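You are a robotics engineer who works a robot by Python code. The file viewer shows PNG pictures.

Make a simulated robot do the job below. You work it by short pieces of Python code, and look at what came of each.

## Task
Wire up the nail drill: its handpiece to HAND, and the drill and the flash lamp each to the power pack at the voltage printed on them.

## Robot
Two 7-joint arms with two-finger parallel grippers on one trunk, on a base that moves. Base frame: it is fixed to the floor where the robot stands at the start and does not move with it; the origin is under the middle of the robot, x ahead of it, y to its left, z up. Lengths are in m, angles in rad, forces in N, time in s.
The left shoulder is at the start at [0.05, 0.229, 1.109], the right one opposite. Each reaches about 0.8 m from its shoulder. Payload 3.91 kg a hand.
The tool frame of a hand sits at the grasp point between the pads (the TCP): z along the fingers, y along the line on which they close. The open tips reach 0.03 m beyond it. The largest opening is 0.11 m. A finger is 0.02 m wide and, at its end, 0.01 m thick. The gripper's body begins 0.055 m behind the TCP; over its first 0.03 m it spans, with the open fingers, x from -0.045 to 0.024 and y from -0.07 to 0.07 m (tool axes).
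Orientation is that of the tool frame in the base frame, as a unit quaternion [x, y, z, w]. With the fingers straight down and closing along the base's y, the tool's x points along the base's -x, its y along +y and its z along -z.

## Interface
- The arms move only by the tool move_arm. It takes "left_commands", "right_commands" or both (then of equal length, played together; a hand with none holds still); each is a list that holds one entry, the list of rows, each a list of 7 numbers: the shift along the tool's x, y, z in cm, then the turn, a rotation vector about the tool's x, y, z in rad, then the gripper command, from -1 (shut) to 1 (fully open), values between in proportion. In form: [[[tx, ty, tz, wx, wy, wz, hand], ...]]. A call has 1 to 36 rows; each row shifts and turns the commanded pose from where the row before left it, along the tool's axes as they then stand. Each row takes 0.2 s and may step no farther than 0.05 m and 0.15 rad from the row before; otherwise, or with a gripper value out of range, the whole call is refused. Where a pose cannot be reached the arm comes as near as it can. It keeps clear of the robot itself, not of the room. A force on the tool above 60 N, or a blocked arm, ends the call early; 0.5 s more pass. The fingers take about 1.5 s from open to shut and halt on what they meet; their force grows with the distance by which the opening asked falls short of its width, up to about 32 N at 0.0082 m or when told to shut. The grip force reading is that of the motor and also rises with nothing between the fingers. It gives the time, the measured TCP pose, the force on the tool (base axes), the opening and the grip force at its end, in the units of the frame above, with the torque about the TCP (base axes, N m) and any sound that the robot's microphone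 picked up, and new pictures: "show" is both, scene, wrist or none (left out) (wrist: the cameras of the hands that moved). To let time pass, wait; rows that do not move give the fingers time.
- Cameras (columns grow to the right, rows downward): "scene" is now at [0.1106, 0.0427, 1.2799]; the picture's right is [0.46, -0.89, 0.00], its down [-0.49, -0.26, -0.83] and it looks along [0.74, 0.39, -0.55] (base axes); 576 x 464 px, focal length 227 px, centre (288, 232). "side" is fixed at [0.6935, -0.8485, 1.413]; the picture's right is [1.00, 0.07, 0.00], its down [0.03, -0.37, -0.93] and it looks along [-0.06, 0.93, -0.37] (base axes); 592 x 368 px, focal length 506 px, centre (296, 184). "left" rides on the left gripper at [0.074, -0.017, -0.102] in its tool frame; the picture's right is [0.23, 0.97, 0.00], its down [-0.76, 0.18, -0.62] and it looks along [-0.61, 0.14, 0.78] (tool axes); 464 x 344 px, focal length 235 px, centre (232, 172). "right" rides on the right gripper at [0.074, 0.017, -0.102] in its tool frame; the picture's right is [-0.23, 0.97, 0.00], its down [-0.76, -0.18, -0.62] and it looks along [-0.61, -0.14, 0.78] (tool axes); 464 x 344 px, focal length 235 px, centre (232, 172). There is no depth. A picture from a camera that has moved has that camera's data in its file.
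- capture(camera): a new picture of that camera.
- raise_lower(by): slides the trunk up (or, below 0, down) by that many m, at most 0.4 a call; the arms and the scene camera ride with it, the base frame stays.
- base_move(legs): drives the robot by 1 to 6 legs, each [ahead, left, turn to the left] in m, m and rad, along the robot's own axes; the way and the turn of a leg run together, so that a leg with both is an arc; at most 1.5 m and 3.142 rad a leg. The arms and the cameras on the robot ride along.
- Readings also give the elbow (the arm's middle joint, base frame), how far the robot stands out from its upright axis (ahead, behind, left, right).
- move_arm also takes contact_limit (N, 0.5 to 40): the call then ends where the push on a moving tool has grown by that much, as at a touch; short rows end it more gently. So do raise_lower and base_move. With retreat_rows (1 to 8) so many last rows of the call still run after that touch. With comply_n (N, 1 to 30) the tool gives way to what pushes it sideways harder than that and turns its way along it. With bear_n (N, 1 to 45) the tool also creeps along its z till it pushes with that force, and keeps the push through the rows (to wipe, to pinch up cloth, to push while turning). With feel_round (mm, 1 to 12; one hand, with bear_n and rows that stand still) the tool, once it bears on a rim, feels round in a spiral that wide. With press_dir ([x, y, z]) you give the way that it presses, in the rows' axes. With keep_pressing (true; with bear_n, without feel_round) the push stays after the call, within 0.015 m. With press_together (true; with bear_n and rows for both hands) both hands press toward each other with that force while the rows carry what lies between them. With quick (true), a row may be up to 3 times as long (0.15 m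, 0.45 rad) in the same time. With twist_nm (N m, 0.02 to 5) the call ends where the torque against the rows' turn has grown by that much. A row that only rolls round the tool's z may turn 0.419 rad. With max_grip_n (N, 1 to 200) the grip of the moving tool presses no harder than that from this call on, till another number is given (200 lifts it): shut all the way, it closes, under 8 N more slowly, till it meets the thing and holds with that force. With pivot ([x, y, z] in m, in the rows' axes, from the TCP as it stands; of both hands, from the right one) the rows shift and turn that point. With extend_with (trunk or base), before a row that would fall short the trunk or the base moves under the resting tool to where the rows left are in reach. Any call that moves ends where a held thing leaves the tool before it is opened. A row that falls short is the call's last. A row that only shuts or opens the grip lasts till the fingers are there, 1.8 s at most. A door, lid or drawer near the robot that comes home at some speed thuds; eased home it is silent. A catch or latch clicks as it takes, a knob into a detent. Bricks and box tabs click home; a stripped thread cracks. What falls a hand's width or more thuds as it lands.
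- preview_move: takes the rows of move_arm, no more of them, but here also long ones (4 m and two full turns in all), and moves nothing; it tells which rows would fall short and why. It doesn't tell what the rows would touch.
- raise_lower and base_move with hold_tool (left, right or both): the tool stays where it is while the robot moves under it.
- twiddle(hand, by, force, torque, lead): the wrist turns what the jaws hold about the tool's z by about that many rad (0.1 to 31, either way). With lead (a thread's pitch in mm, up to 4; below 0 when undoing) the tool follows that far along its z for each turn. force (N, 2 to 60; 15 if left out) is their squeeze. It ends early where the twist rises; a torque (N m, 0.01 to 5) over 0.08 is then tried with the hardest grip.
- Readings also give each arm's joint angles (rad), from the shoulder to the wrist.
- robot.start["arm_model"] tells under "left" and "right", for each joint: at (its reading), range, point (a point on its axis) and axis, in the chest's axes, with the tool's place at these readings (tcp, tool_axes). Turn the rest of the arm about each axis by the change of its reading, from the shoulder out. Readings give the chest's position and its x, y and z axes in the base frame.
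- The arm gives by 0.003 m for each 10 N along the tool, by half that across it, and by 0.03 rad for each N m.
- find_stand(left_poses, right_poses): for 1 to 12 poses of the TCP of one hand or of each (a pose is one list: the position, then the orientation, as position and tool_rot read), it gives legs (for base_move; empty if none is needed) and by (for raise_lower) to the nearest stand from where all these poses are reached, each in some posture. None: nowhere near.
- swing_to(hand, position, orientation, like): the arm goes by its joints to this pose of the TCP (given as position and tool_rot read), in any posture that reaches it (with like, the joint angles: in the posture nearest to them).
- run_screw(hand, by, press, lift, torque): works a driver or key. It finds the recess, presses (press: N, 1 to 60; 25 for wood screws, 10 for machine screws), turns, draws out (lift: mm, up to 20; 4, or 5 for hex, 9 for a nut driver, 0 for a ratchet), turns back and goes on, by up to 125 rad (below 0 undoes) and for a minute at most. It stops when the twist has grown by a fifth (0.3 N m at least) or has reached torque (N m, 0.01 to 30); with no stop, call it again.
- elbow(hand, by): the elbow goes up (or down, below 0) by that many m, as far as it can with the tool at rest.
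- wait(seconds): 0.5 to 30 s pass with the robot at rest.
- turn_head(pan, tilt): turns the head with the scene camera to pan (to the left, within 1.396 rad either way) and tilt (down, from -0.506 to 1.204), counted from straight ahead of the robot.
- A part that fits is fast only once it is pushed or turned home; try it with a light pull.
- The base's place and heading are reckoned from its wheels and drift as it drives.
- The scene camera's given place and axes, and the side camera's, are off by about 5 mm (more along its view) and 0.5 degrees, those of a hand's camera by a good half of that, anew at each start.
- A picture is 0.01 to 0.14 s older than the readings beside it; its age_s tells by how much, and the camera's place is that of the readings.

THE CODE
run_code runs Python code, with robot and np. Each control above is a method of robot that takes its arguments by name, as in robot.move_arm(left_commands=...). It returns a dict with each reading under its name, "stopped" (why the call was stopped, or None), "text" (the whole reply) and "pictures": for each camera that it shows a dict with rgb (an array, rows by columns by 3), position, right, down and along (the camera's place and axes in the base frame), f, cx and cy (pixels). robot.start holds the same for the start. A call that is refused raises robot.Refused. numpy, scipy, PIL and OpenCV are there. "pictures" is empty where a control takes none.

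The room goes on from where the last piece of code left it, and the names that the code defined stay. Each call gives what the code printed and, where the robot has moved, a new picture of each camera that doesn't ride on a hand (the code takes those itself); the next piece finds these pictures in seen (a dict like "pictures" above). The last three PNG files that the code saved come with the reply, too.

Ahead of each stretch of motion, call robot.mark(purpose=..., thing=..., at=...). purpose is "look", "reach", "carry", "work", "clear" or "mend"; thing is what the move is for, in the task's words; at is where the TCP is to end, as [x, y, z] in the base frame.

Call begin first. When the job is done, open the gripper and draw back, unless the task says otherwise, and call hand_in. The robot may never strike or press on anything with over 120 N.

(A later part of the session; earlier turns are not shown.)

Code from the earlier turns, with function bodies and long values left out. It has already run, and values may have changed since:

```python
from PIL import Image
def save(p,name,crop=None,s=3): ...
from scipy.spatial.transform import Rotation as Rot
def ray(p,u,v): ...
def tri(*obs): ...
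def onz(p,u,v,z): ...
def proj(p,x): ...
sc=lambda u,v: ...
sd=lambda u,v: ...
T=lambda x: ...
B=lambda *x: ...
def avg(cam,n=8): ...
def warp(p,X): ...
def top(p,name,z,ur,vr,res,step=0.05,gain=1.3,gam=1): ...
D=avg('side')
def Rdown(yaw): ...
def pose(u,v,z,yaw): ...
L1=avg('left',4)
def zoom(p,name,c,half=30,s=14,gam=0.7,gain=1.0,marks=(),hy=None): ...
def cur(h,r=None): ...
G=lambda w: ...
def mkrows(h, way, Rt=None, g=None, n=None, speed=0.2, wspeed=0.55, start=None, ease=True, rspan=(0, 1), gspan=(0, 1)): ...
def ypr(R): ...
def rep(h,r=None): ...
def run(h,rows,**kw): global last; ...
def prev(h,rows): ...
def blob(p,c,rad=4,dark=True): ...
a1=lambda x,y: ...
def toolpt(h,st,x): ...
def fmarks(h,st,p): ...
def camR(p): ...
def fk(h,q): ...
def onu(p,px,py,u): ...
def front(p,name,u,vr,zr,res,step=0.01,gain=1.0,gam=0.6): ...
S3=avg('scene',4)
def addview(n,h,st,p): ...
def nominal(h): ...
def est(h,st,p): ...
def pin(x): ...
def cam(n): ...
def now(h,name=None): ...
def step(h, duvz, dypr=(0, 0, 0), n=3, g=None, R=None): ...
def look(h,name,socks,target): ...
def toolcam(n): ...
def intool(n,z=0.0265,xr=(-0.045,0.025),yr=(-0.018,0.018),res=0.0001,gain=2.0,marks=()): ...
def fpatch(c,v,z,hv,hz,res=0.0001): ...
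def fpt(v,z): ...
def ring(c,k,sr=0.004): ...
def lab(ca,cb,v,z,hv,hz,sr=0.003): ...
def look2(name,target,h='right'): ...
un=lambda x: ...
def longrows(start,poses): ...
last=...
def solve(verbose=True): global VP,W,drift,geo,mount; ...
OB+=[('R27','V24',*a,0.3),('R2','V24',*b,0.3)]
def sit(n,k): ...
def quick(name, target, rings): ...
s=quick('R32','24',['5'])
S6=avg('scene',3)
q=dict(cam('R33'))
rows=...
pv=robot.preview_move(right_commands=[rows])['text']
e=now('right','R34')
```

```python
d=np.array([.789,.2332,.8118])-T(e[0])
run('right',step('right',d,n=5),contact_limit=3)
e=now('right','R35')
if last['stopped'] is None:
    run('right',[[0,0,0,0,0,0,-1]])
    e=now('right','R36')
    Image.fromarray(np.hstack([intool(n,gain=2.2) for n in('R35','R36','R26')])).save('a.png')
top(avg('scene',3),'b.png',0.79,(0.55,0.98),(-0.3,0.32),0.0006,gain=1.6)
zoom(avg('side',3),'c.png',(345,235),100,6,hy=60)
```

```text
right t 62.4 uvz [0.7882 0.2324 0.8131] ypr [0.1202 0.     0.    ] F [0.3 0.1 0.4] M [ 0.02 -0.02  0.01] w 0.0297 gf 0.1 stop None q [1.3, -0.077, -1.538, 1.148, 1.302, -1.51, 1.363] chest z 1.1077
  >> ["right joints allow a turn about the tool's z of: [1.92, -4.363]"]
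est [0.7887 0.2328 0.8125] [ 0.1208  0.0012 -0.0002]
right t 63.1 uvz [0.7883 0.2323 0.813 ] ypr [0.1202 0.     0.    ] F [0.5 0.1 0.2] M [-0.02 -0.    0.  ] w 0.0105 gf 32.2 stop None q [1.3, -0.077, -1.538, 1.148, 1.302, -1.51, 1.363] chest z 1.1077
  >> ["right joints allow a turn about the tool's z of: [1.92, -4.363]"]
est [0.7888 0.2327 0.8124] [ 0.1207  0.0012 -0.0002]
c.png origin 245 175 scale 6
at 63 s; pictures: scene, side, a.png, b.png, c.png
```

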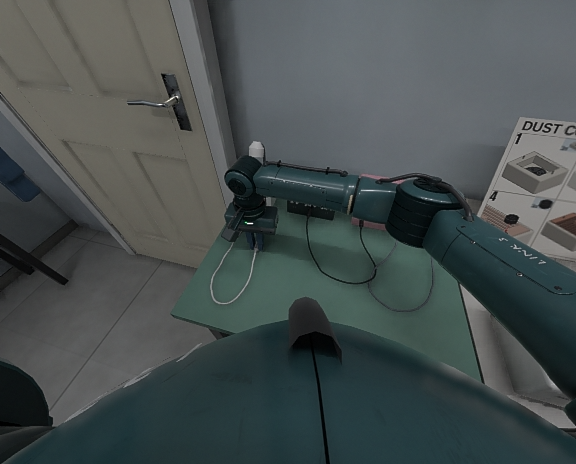

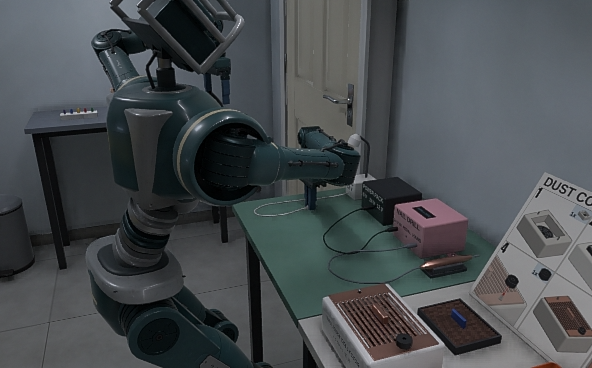

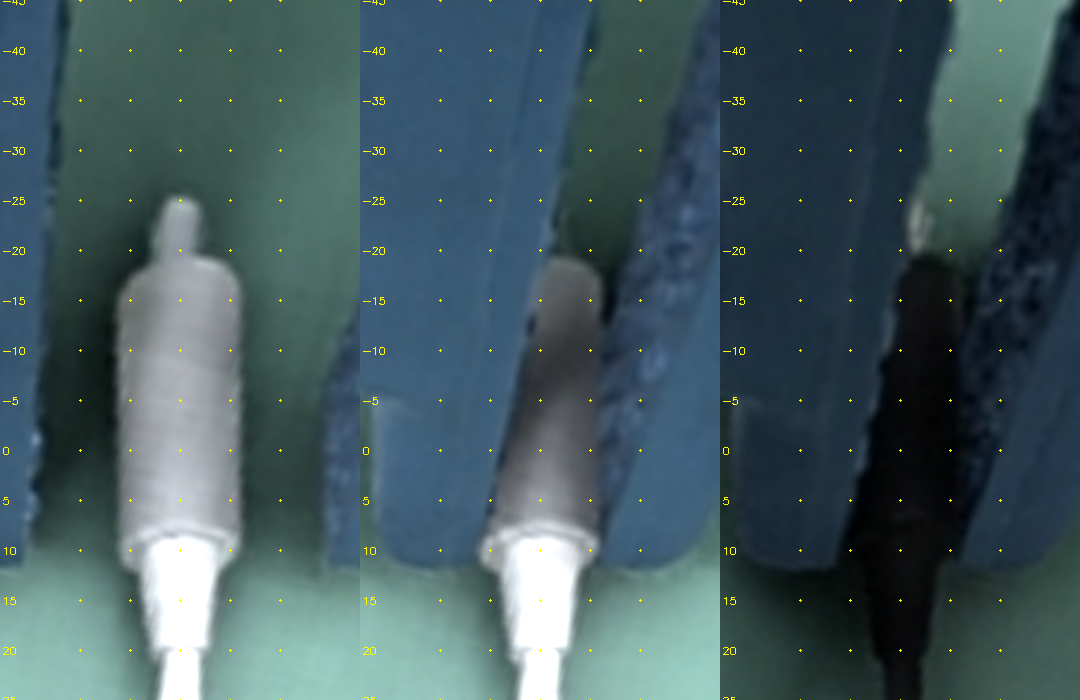

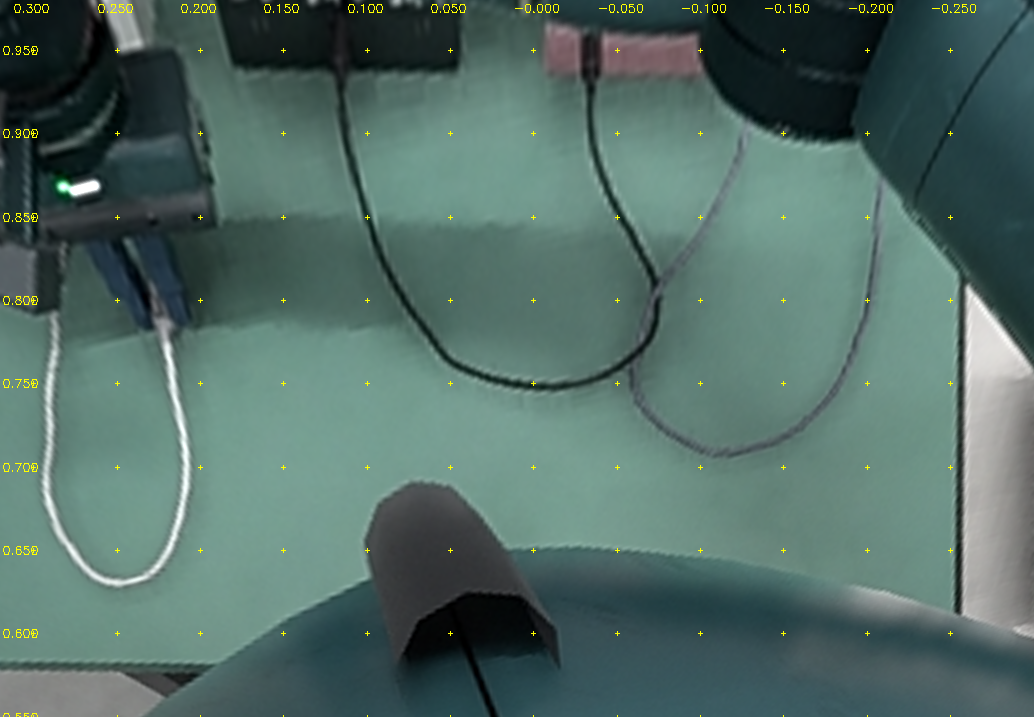

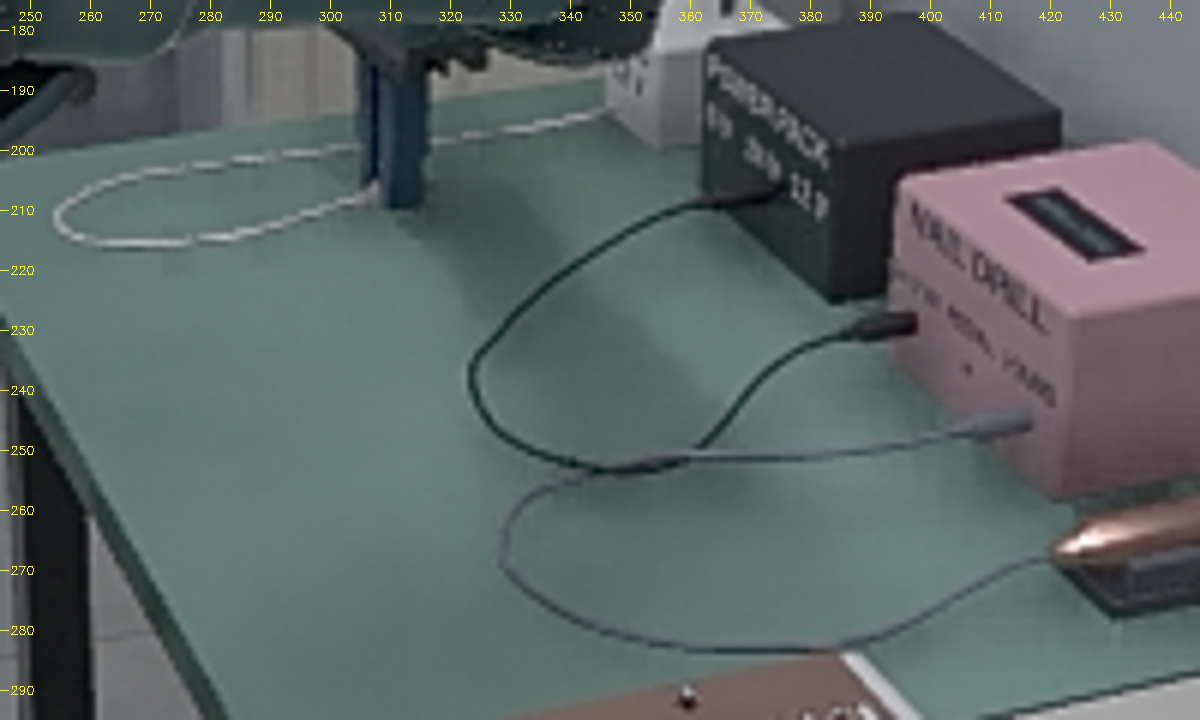

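```python
robot.mark(purpose="carry",thing="flash lamp's plug",at=list(B(.9,.0771,.8367)))
rows=mkrows('right',[B(.79,.232,.885),B(.83,.15,.885),B(.875,.065,.895),B(.885,.0771,.84),B(.9,.0771,.8367)],Rdown(0),-1,speed=0.11,start=e,rspan=(0.1,0.9))
p,R=e
for q in rows: p=p+R.apply(np.array(q[:3])/100);R=R*Rot.from_rotvec(q[3:6]);print(T(p))
pv=robot.preview_move(right_commands=[rows])['text'];print(len(rows),pv)
assert pv.startswith('every')
run('right',rows)
e=now('right','R37');c=cam('R37')
q=dict(c);q['rgb']=255*(c['rgb']/255)**0.65;save(q,'a.png',None,2)
Image.fromarray(np.vstack([front(cam(n),None,geo[0],(-.05,.2),(.78,.85),0.0002) for n in('R16','R27','R37')])).save('b.png')
Image.fromarray(np.hstack([intool(n,gain=2.2) for n in('R35','R36','R37')])).save('c.png')
```

```text
[0.7898 0.2309 0.8277]
[0.7931 0.2246 0.8428]
[0.7992 0.2128 0.8563]
[0.8079 0.196  0.8668]
[0.8185 0.1759 0.8738]
[0.8305 0.154  0.8775]
[0.8431 0.1322 0.8779]
[0.8556 0.1121 0.875 ]
[0.8677 0.0953 0.8687]
[0.8789 0.0834 0.8591]
[0.8889 0.0775 0.8471]
[0.9    0.0771 0.8367]
12 every row is in reach
right t 66.0 uvz [0.9001 0.0762 0.8361] ypr [ 0.0028 -0.002  -0.0004] F [ 0.2  0.4 -0.8] M [-0.01 -0.04 -0.03] w 0.0106 gf 31.7 stop None q [1.342, 0.354, -1.473, 1.297, 1.36, -1.529, 1.189] chest z 1.1072
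  >> ["right joints allow a turn about the tool's z of: [1.745, -4.189]"]
est [0.9004 0.0763 0.8361] [ 0.0038 -0.0013  0.0009]
at 66 s; pictures: scene, side, a.png, b.png, c.png
```

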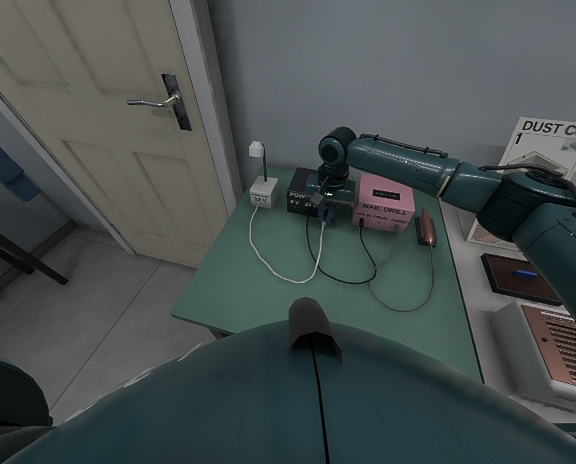

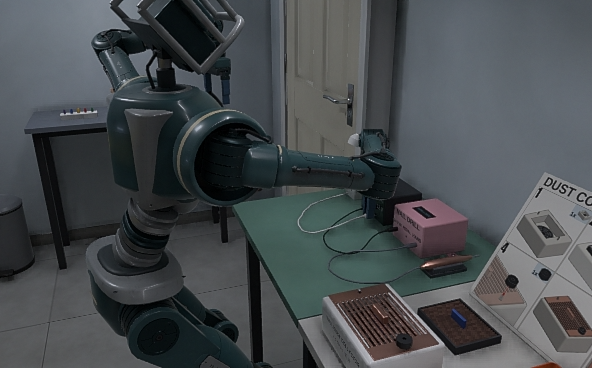

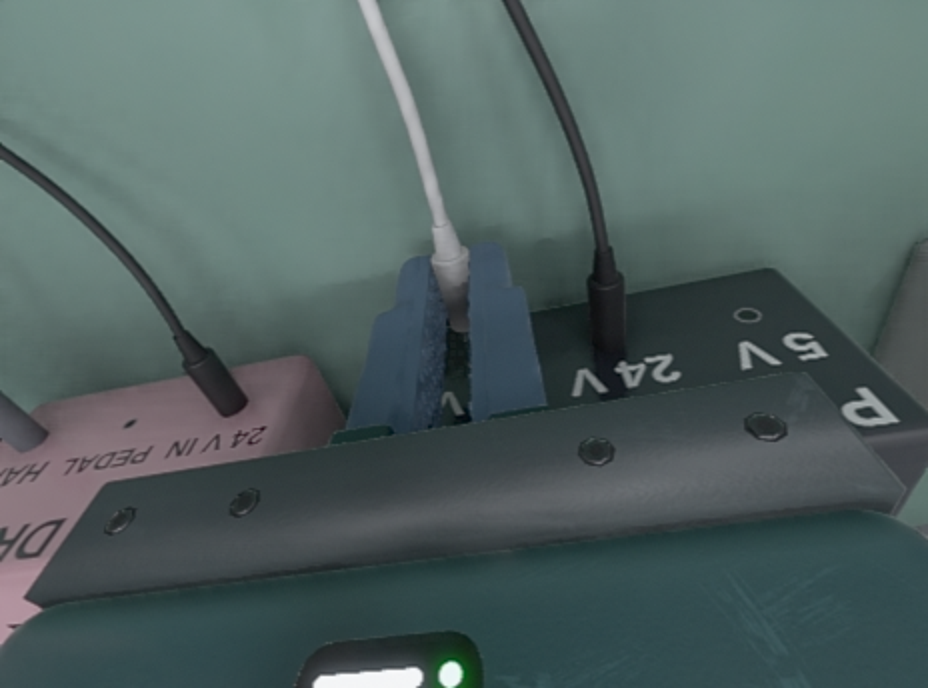

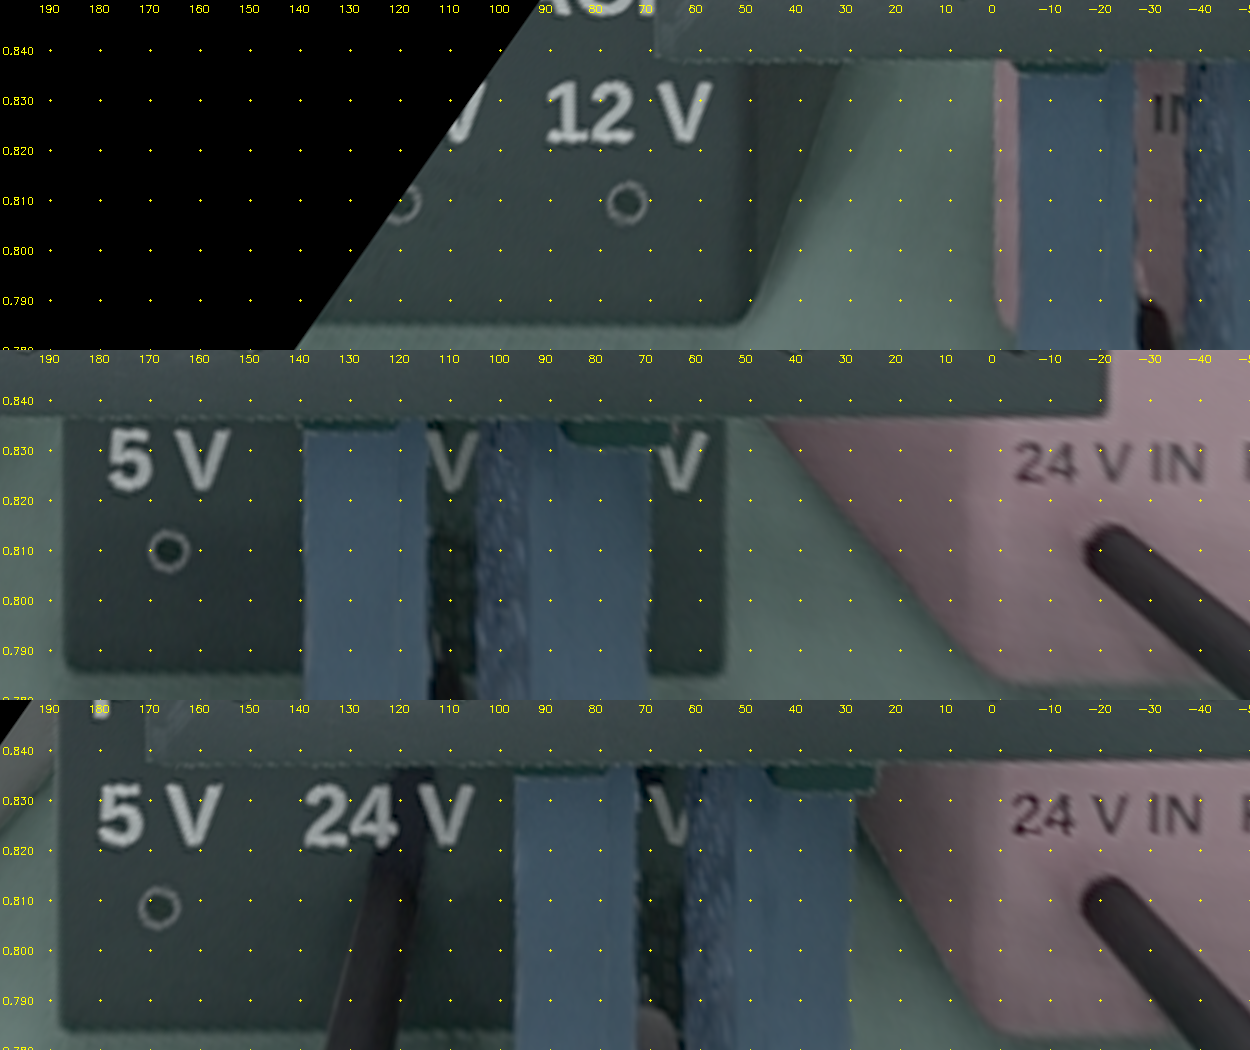

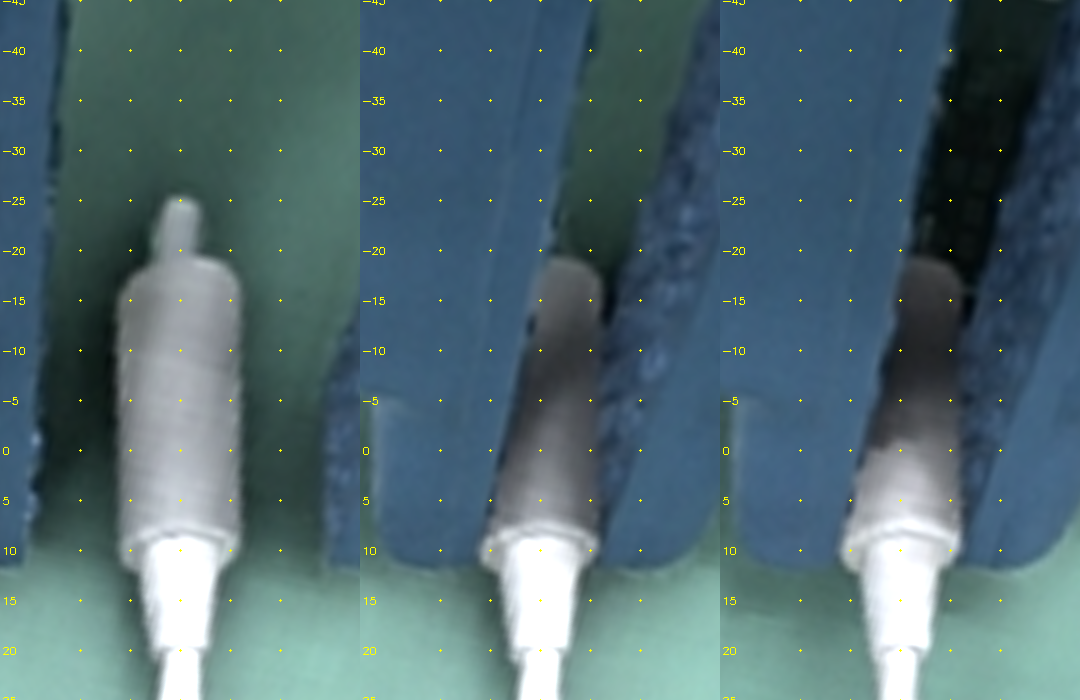

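```python
OB.append(('R37','5',*ring(c,'5'),0.25))
b=blob(c,(65,211.7),5);OB.append(('R37','PEDAL',*b,0.3))
a,b=lab(cam('R27'),c,*T(W['V24'])[1:],.004,.006,sr=0.004);OB.append(('R37','V24',*b,0.3))
OB.append(('R32','5',*ring(cam('R32'),'5'),0.25))
solve()
s=sit('R37','12');s3=sit('R32','24');print(s,s3,sit('R20','IN'))
dv=s[1]+0.0002;dz=(s3[2]+0.0005)-s[2];print(dv,dz)
assert abs(dv)<.002 and abs(dz)<.002
robot.mark(purpose="work",thing="flash lamp's plug into the power pack's 12 V",at=list(B(.92,.077,.8367)))
rows=step('right',(.006,dv,dz),n=2)+step('right',(.0105,0,0),n=7)
run('right',rows,contact_limit=6)
s=quick('R38','12',['5'])
Image.fromarray(np.hstack([intool(n,gain=3.2,marks=[s]) for n in('R35','R37','R38')])).save('c.png')
```

```text
ring 5 0.94 0.0021 -0.0015
lab 0.96 0.0013 -0.0011
ring 5 0.91 0.0017 0.0013
cost 29.086132344181117 n 105 mount [ 0.0008  0.0022 -0.0009  0.0078  0.0005  0.0007] geo [ 0.9351 -0.0684  0.1208  0.8093 -0.0045  0.0458] drift [ 0.     -0.0001 -0.0025]
[]
[-0.0341 -0.0003  0.0269] [-0.0149 -0.0003  0.0264] [-0.0159 -0.0002  0.0273]
-6.609887493318735e-05 -3.523555301898282e-05
right t 68.6 uvz [0.9148 0.0776 0.8349] ypr [ 0.0009  0.0063 -0.0007] F [-0.8  0.6 -0.6] M [-0.06  0.01 -0.03] w 0.0106 gf 32.4 stop stopped in row 9 (right hand): the force on the tool changed by as much as was asked; the commanded pose now lies on the row's line, as far along as the tool got q [1.347, 0.33, -1.464, 1.218, 1.367, -1.531, 1.133] chest z 1.1072
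  >> ["right joints allow a turn about the tool's z of: [1.92, -4.014]", "stopped in row 9 (right hand): the force on the tool changed by as much as was asked; the commanded pose now lies on the row's line, as far along as the tool got"]
est [0.9152 0.077  0.8356] [ 0.0015  0.0056 -0.0007]
ring 5 0.92 0.0017 -0.0007
offset [-0.0005  0.0013  0.    ] socket in tool [-0.0199 -0.0007  0.0261]
at 69 s; pictures: scene, side, c.png
```

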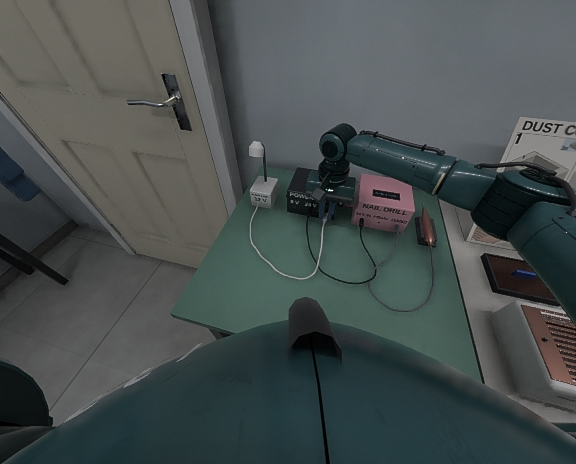

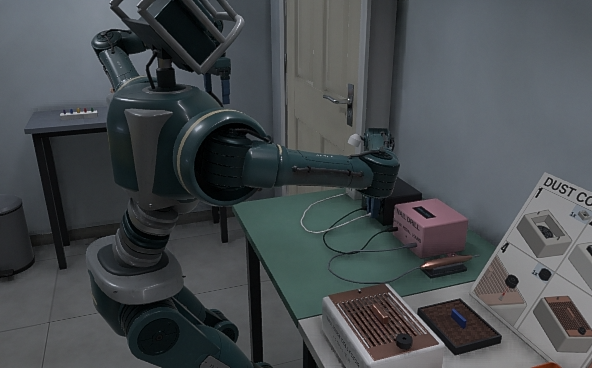

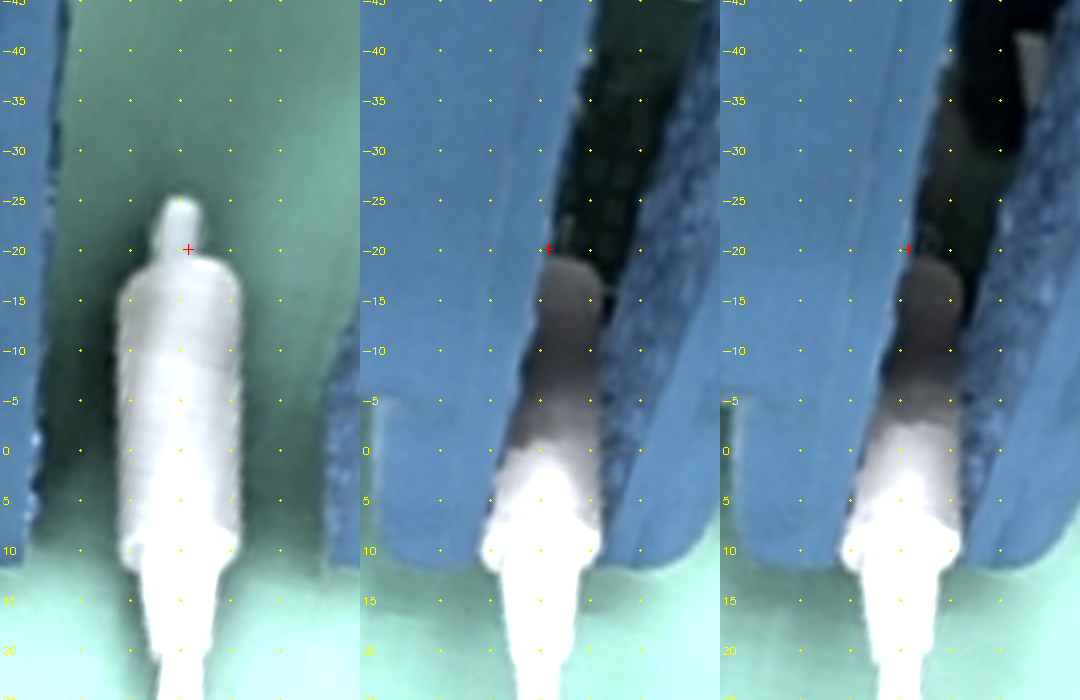

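```python
run('right',step('right',(.0125,-.0004,0),n=8),contact_limit=22)
s=quick('R39','12',['5'])
Image.fromarray(np.hstack([intool(n,gain=3.2,marks=[s]) for n in('R31','R38','R39')])).save('c.png')
```

```text
right t 70.4 uvz [0.9204 0.077  0.8365] ypr [ 0.0048  0.0145 -0.001 ] F [-17.9  -0.2   1.8] M [-0.01  0.34 -0.04] w 0.0106 gf 31.5 stop None q [1.347, 0.314, -1.459, 1.168, 1.374, -1.534, 1.094] chest z 1.108
  >> ["right joints allow a turn about the tool's z of: [1.92, -4.014]", 'heard: snap']
est [0.9206 0.0773 0.8367] [ 0.0061  0.0159 -0.0005]
ring 5 0.94 0.0026 -0.0006
offset [-0.0004  0.0023  0.    ] socket in tool [-0.0149 -0.0001  0.0272]
at 70 s; pictures: scene, side, c.png
```

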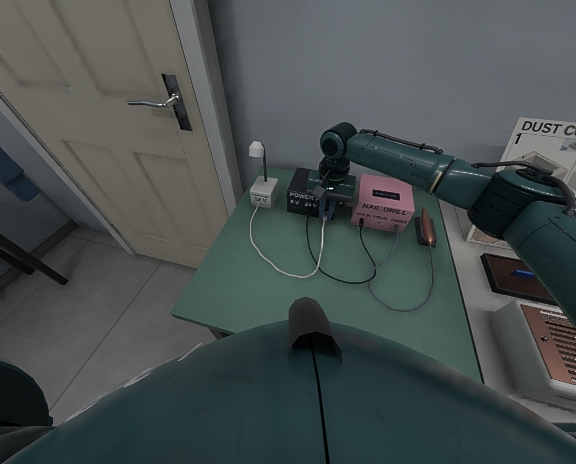

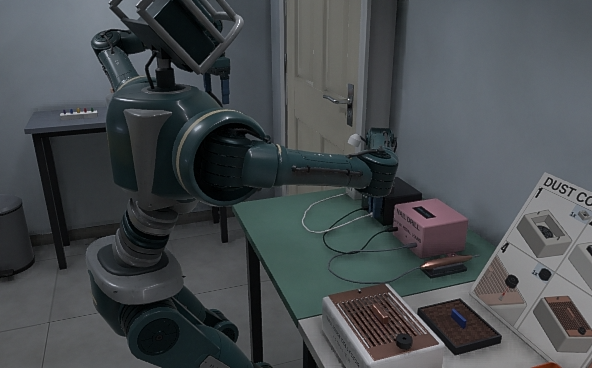

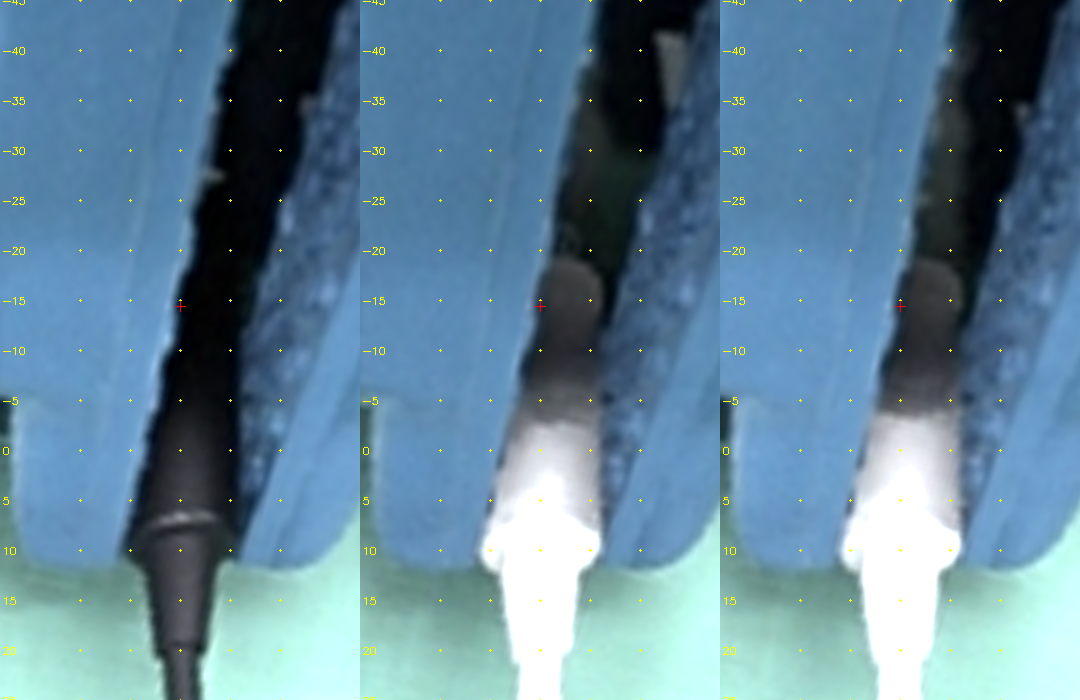

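```python
run('right',step('right',(-.0084,.0002,0),n=3)+step('right',(0,0,0),n=2))
s=quick('R40','12',['5'])
Image.fromarray(np.hstack([intool(n,gain=3.2,marks=[s]) for n in('R39','R40')])).save('c.png')
```

```text
right t 71.5 uvz [0.9198 0.077  0.8362] ypr [ 0.0028 -0.0047  0.0031] F [ 2.8  0.5 -0.6] M [ 0.04 -0.04  0.04] w 0.0106 gf 32.5 stop None q [1.346, 0.326, -1.459, 1.203, 1.354, -1.525, 1.121] chest z 1.1073
  >> ["right joints allow a turn about the tool's z of: [1.92, -4.014]"]
est [0.92   0.0767 0.8362] [ 0.0034 -0.0041  0.0028]
ring 5 0.91 0.0021 -0.0008
offset [-0.0005  0.0017  0.    ] socket in tool [-0.0148 -0.0003  0.0269]
at 72 s; pictures: scene, side, c.png
```

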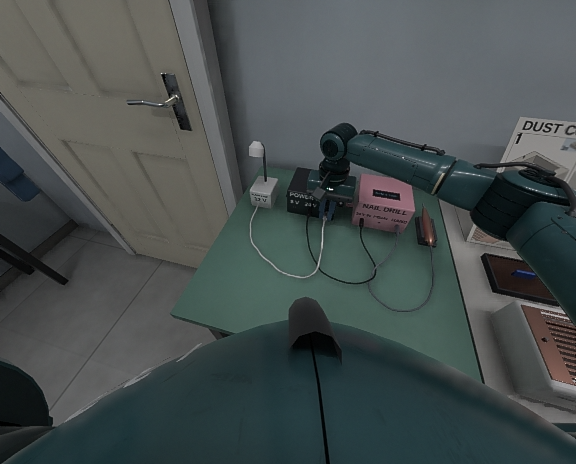

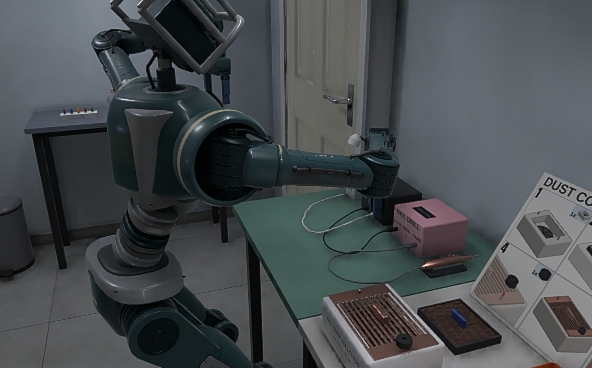

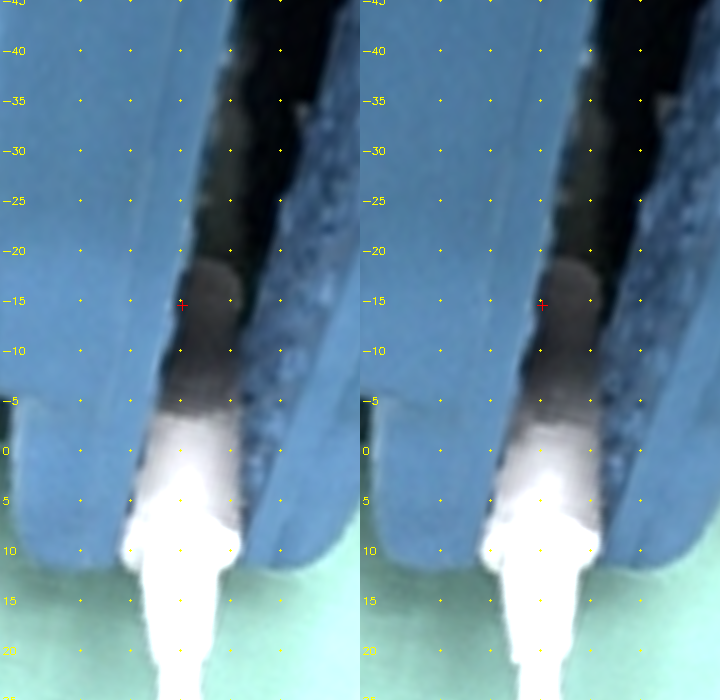

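```python
robot.mark(purpose="clear",thing="flash lamp's plug",at=list(B(.78,.01,.98)))
run('right',[[0,0,0,0,0,0,G(0.028)]])
e=now('right','R41')
rows=mkrows('right',[B(.912,.077,.94),B(.78,.01,.98)],Rdown(0),1.0,speed=0.13,start=e,gspan=(0.3,1))
run('right',rows)
e=now('right','R42');c=cam('R42')
q=dict(c);q['rgb']=(255*(c['rgb']/255)**0.65)[::-1,::-1];save(q,'a.png',(0,100,464,344),2.6)
Image.fromarray(np.hstack([intool(n,gain=3.0,yr=(-.014,.014)) for n in('R12','R21','R33','R41')])).save('b.png')
Df=avg('side',3)
Image.fromarray(np.vstack([zoom(p,None,(390,215),110,4,hy=85) for p in(D,Df)])).save('c.png')
```

```text
right t 72.3 uvz [0.9194 0.0758 0.837 ] ypr [ 0.0028  0.0043 -0.0011] F [-0.1  0.2 -0.4] M [0.01 0.01 0.03] w 0.0284 gf 0.1 stop None q [1.346, 0.325, -1.457, 1.197, 1.361, -1.531, 1.117] chest z 1.1073
  >> ["right joints allow a turn about the tool's z of: [1.92, -4.014]"]
est [0.9193 0.0758 0.837 ] [0.0035 0.0047 0.0009]
right t 74.5 uvz [0.7787 0.0096 0.9778] ypr [-0.003  -0.0118 -0.0024] F [ 0.4 -0.1  0.6] M [0. 0. 0.] w 0.1097 gf 0.1 stop None q [1.548, 0.651, -1.34, 1.979, 1.628, -1.778, 1.59] chest z 1.1061
  >> ["right joints allow a turn about the tool's z of: [1.396, -4.538]"]
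est [0.7789 0.0103 0.9778] [-0.0035 -0.0114 -0.0025]
at 75 s; pictures: scene, side, a.png, b.png, c.png
```

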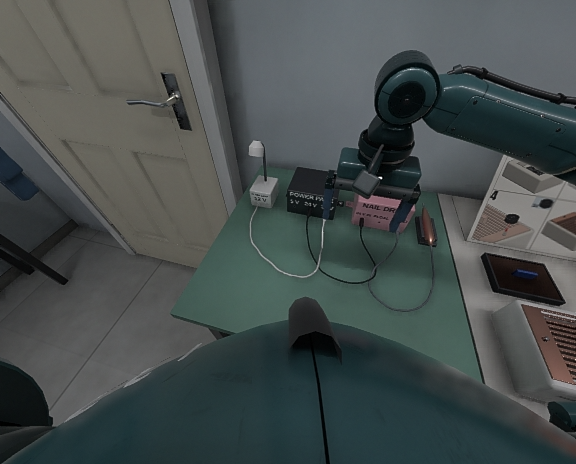

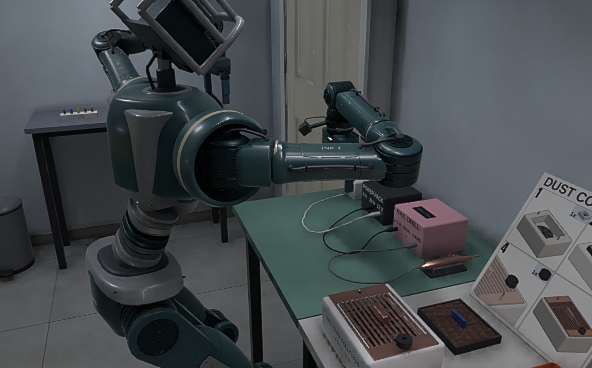

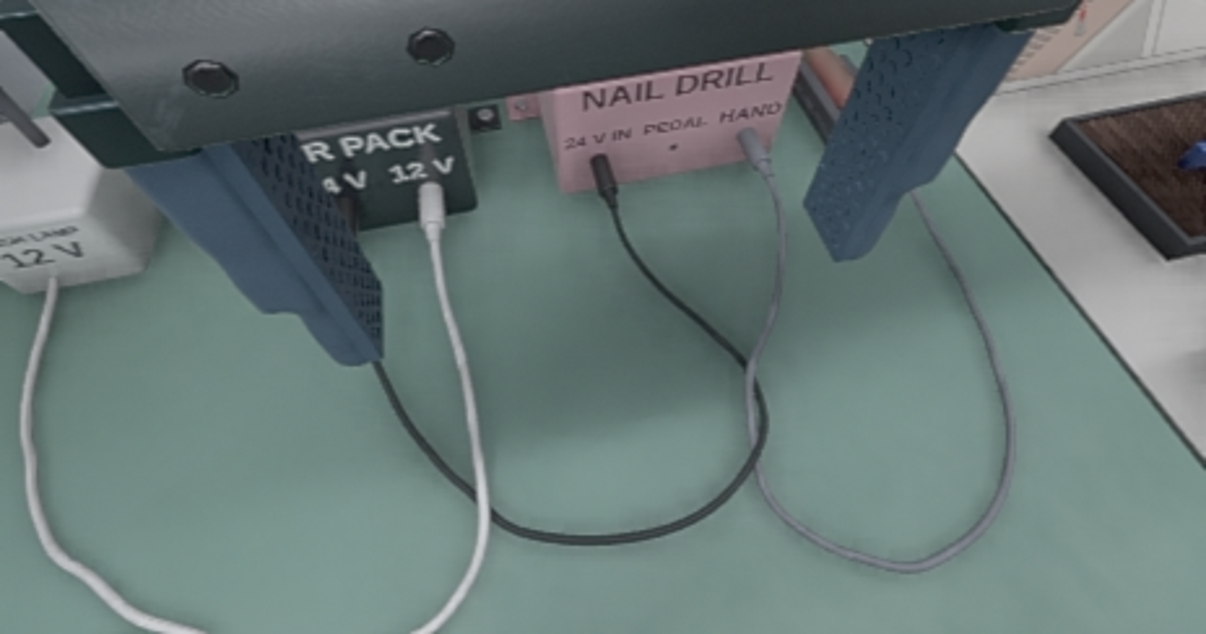

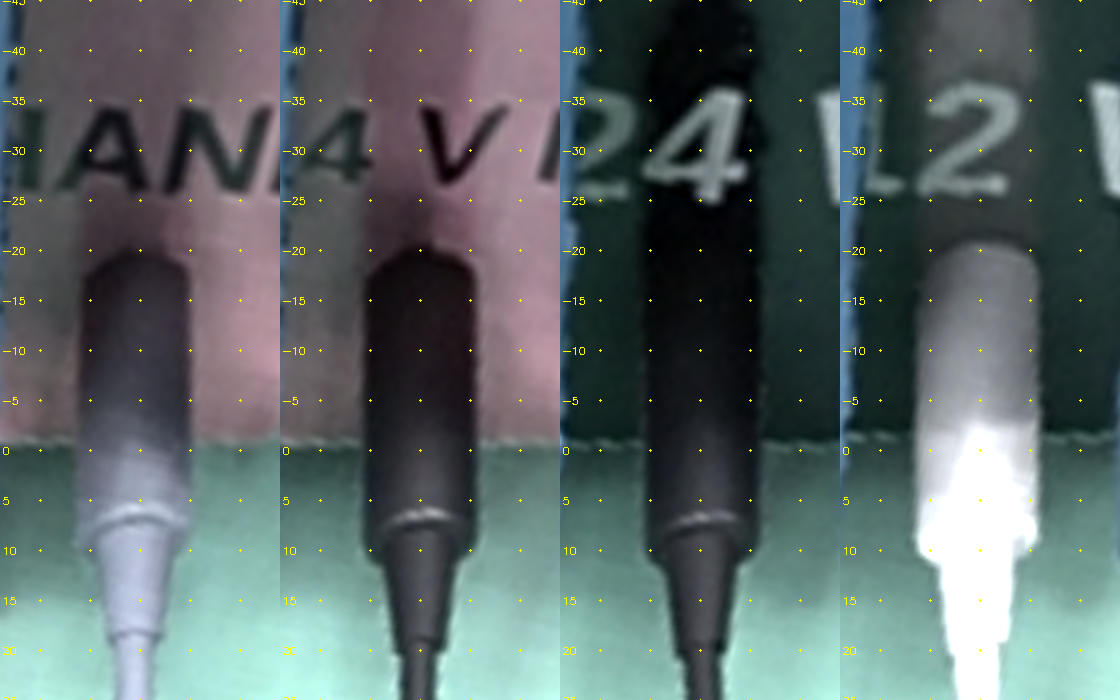

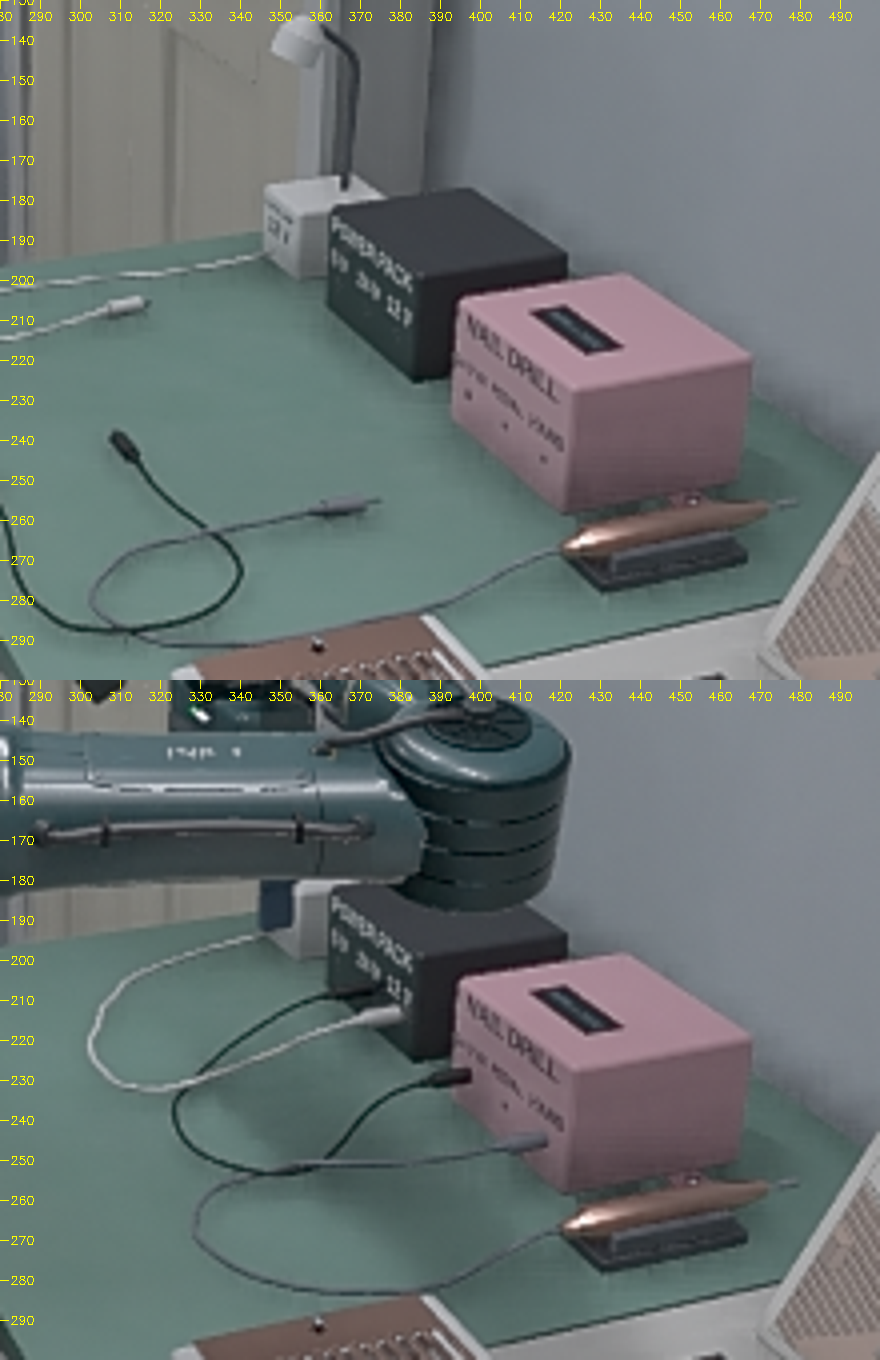

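Request:
hand_in()

```text
Handed in.
```

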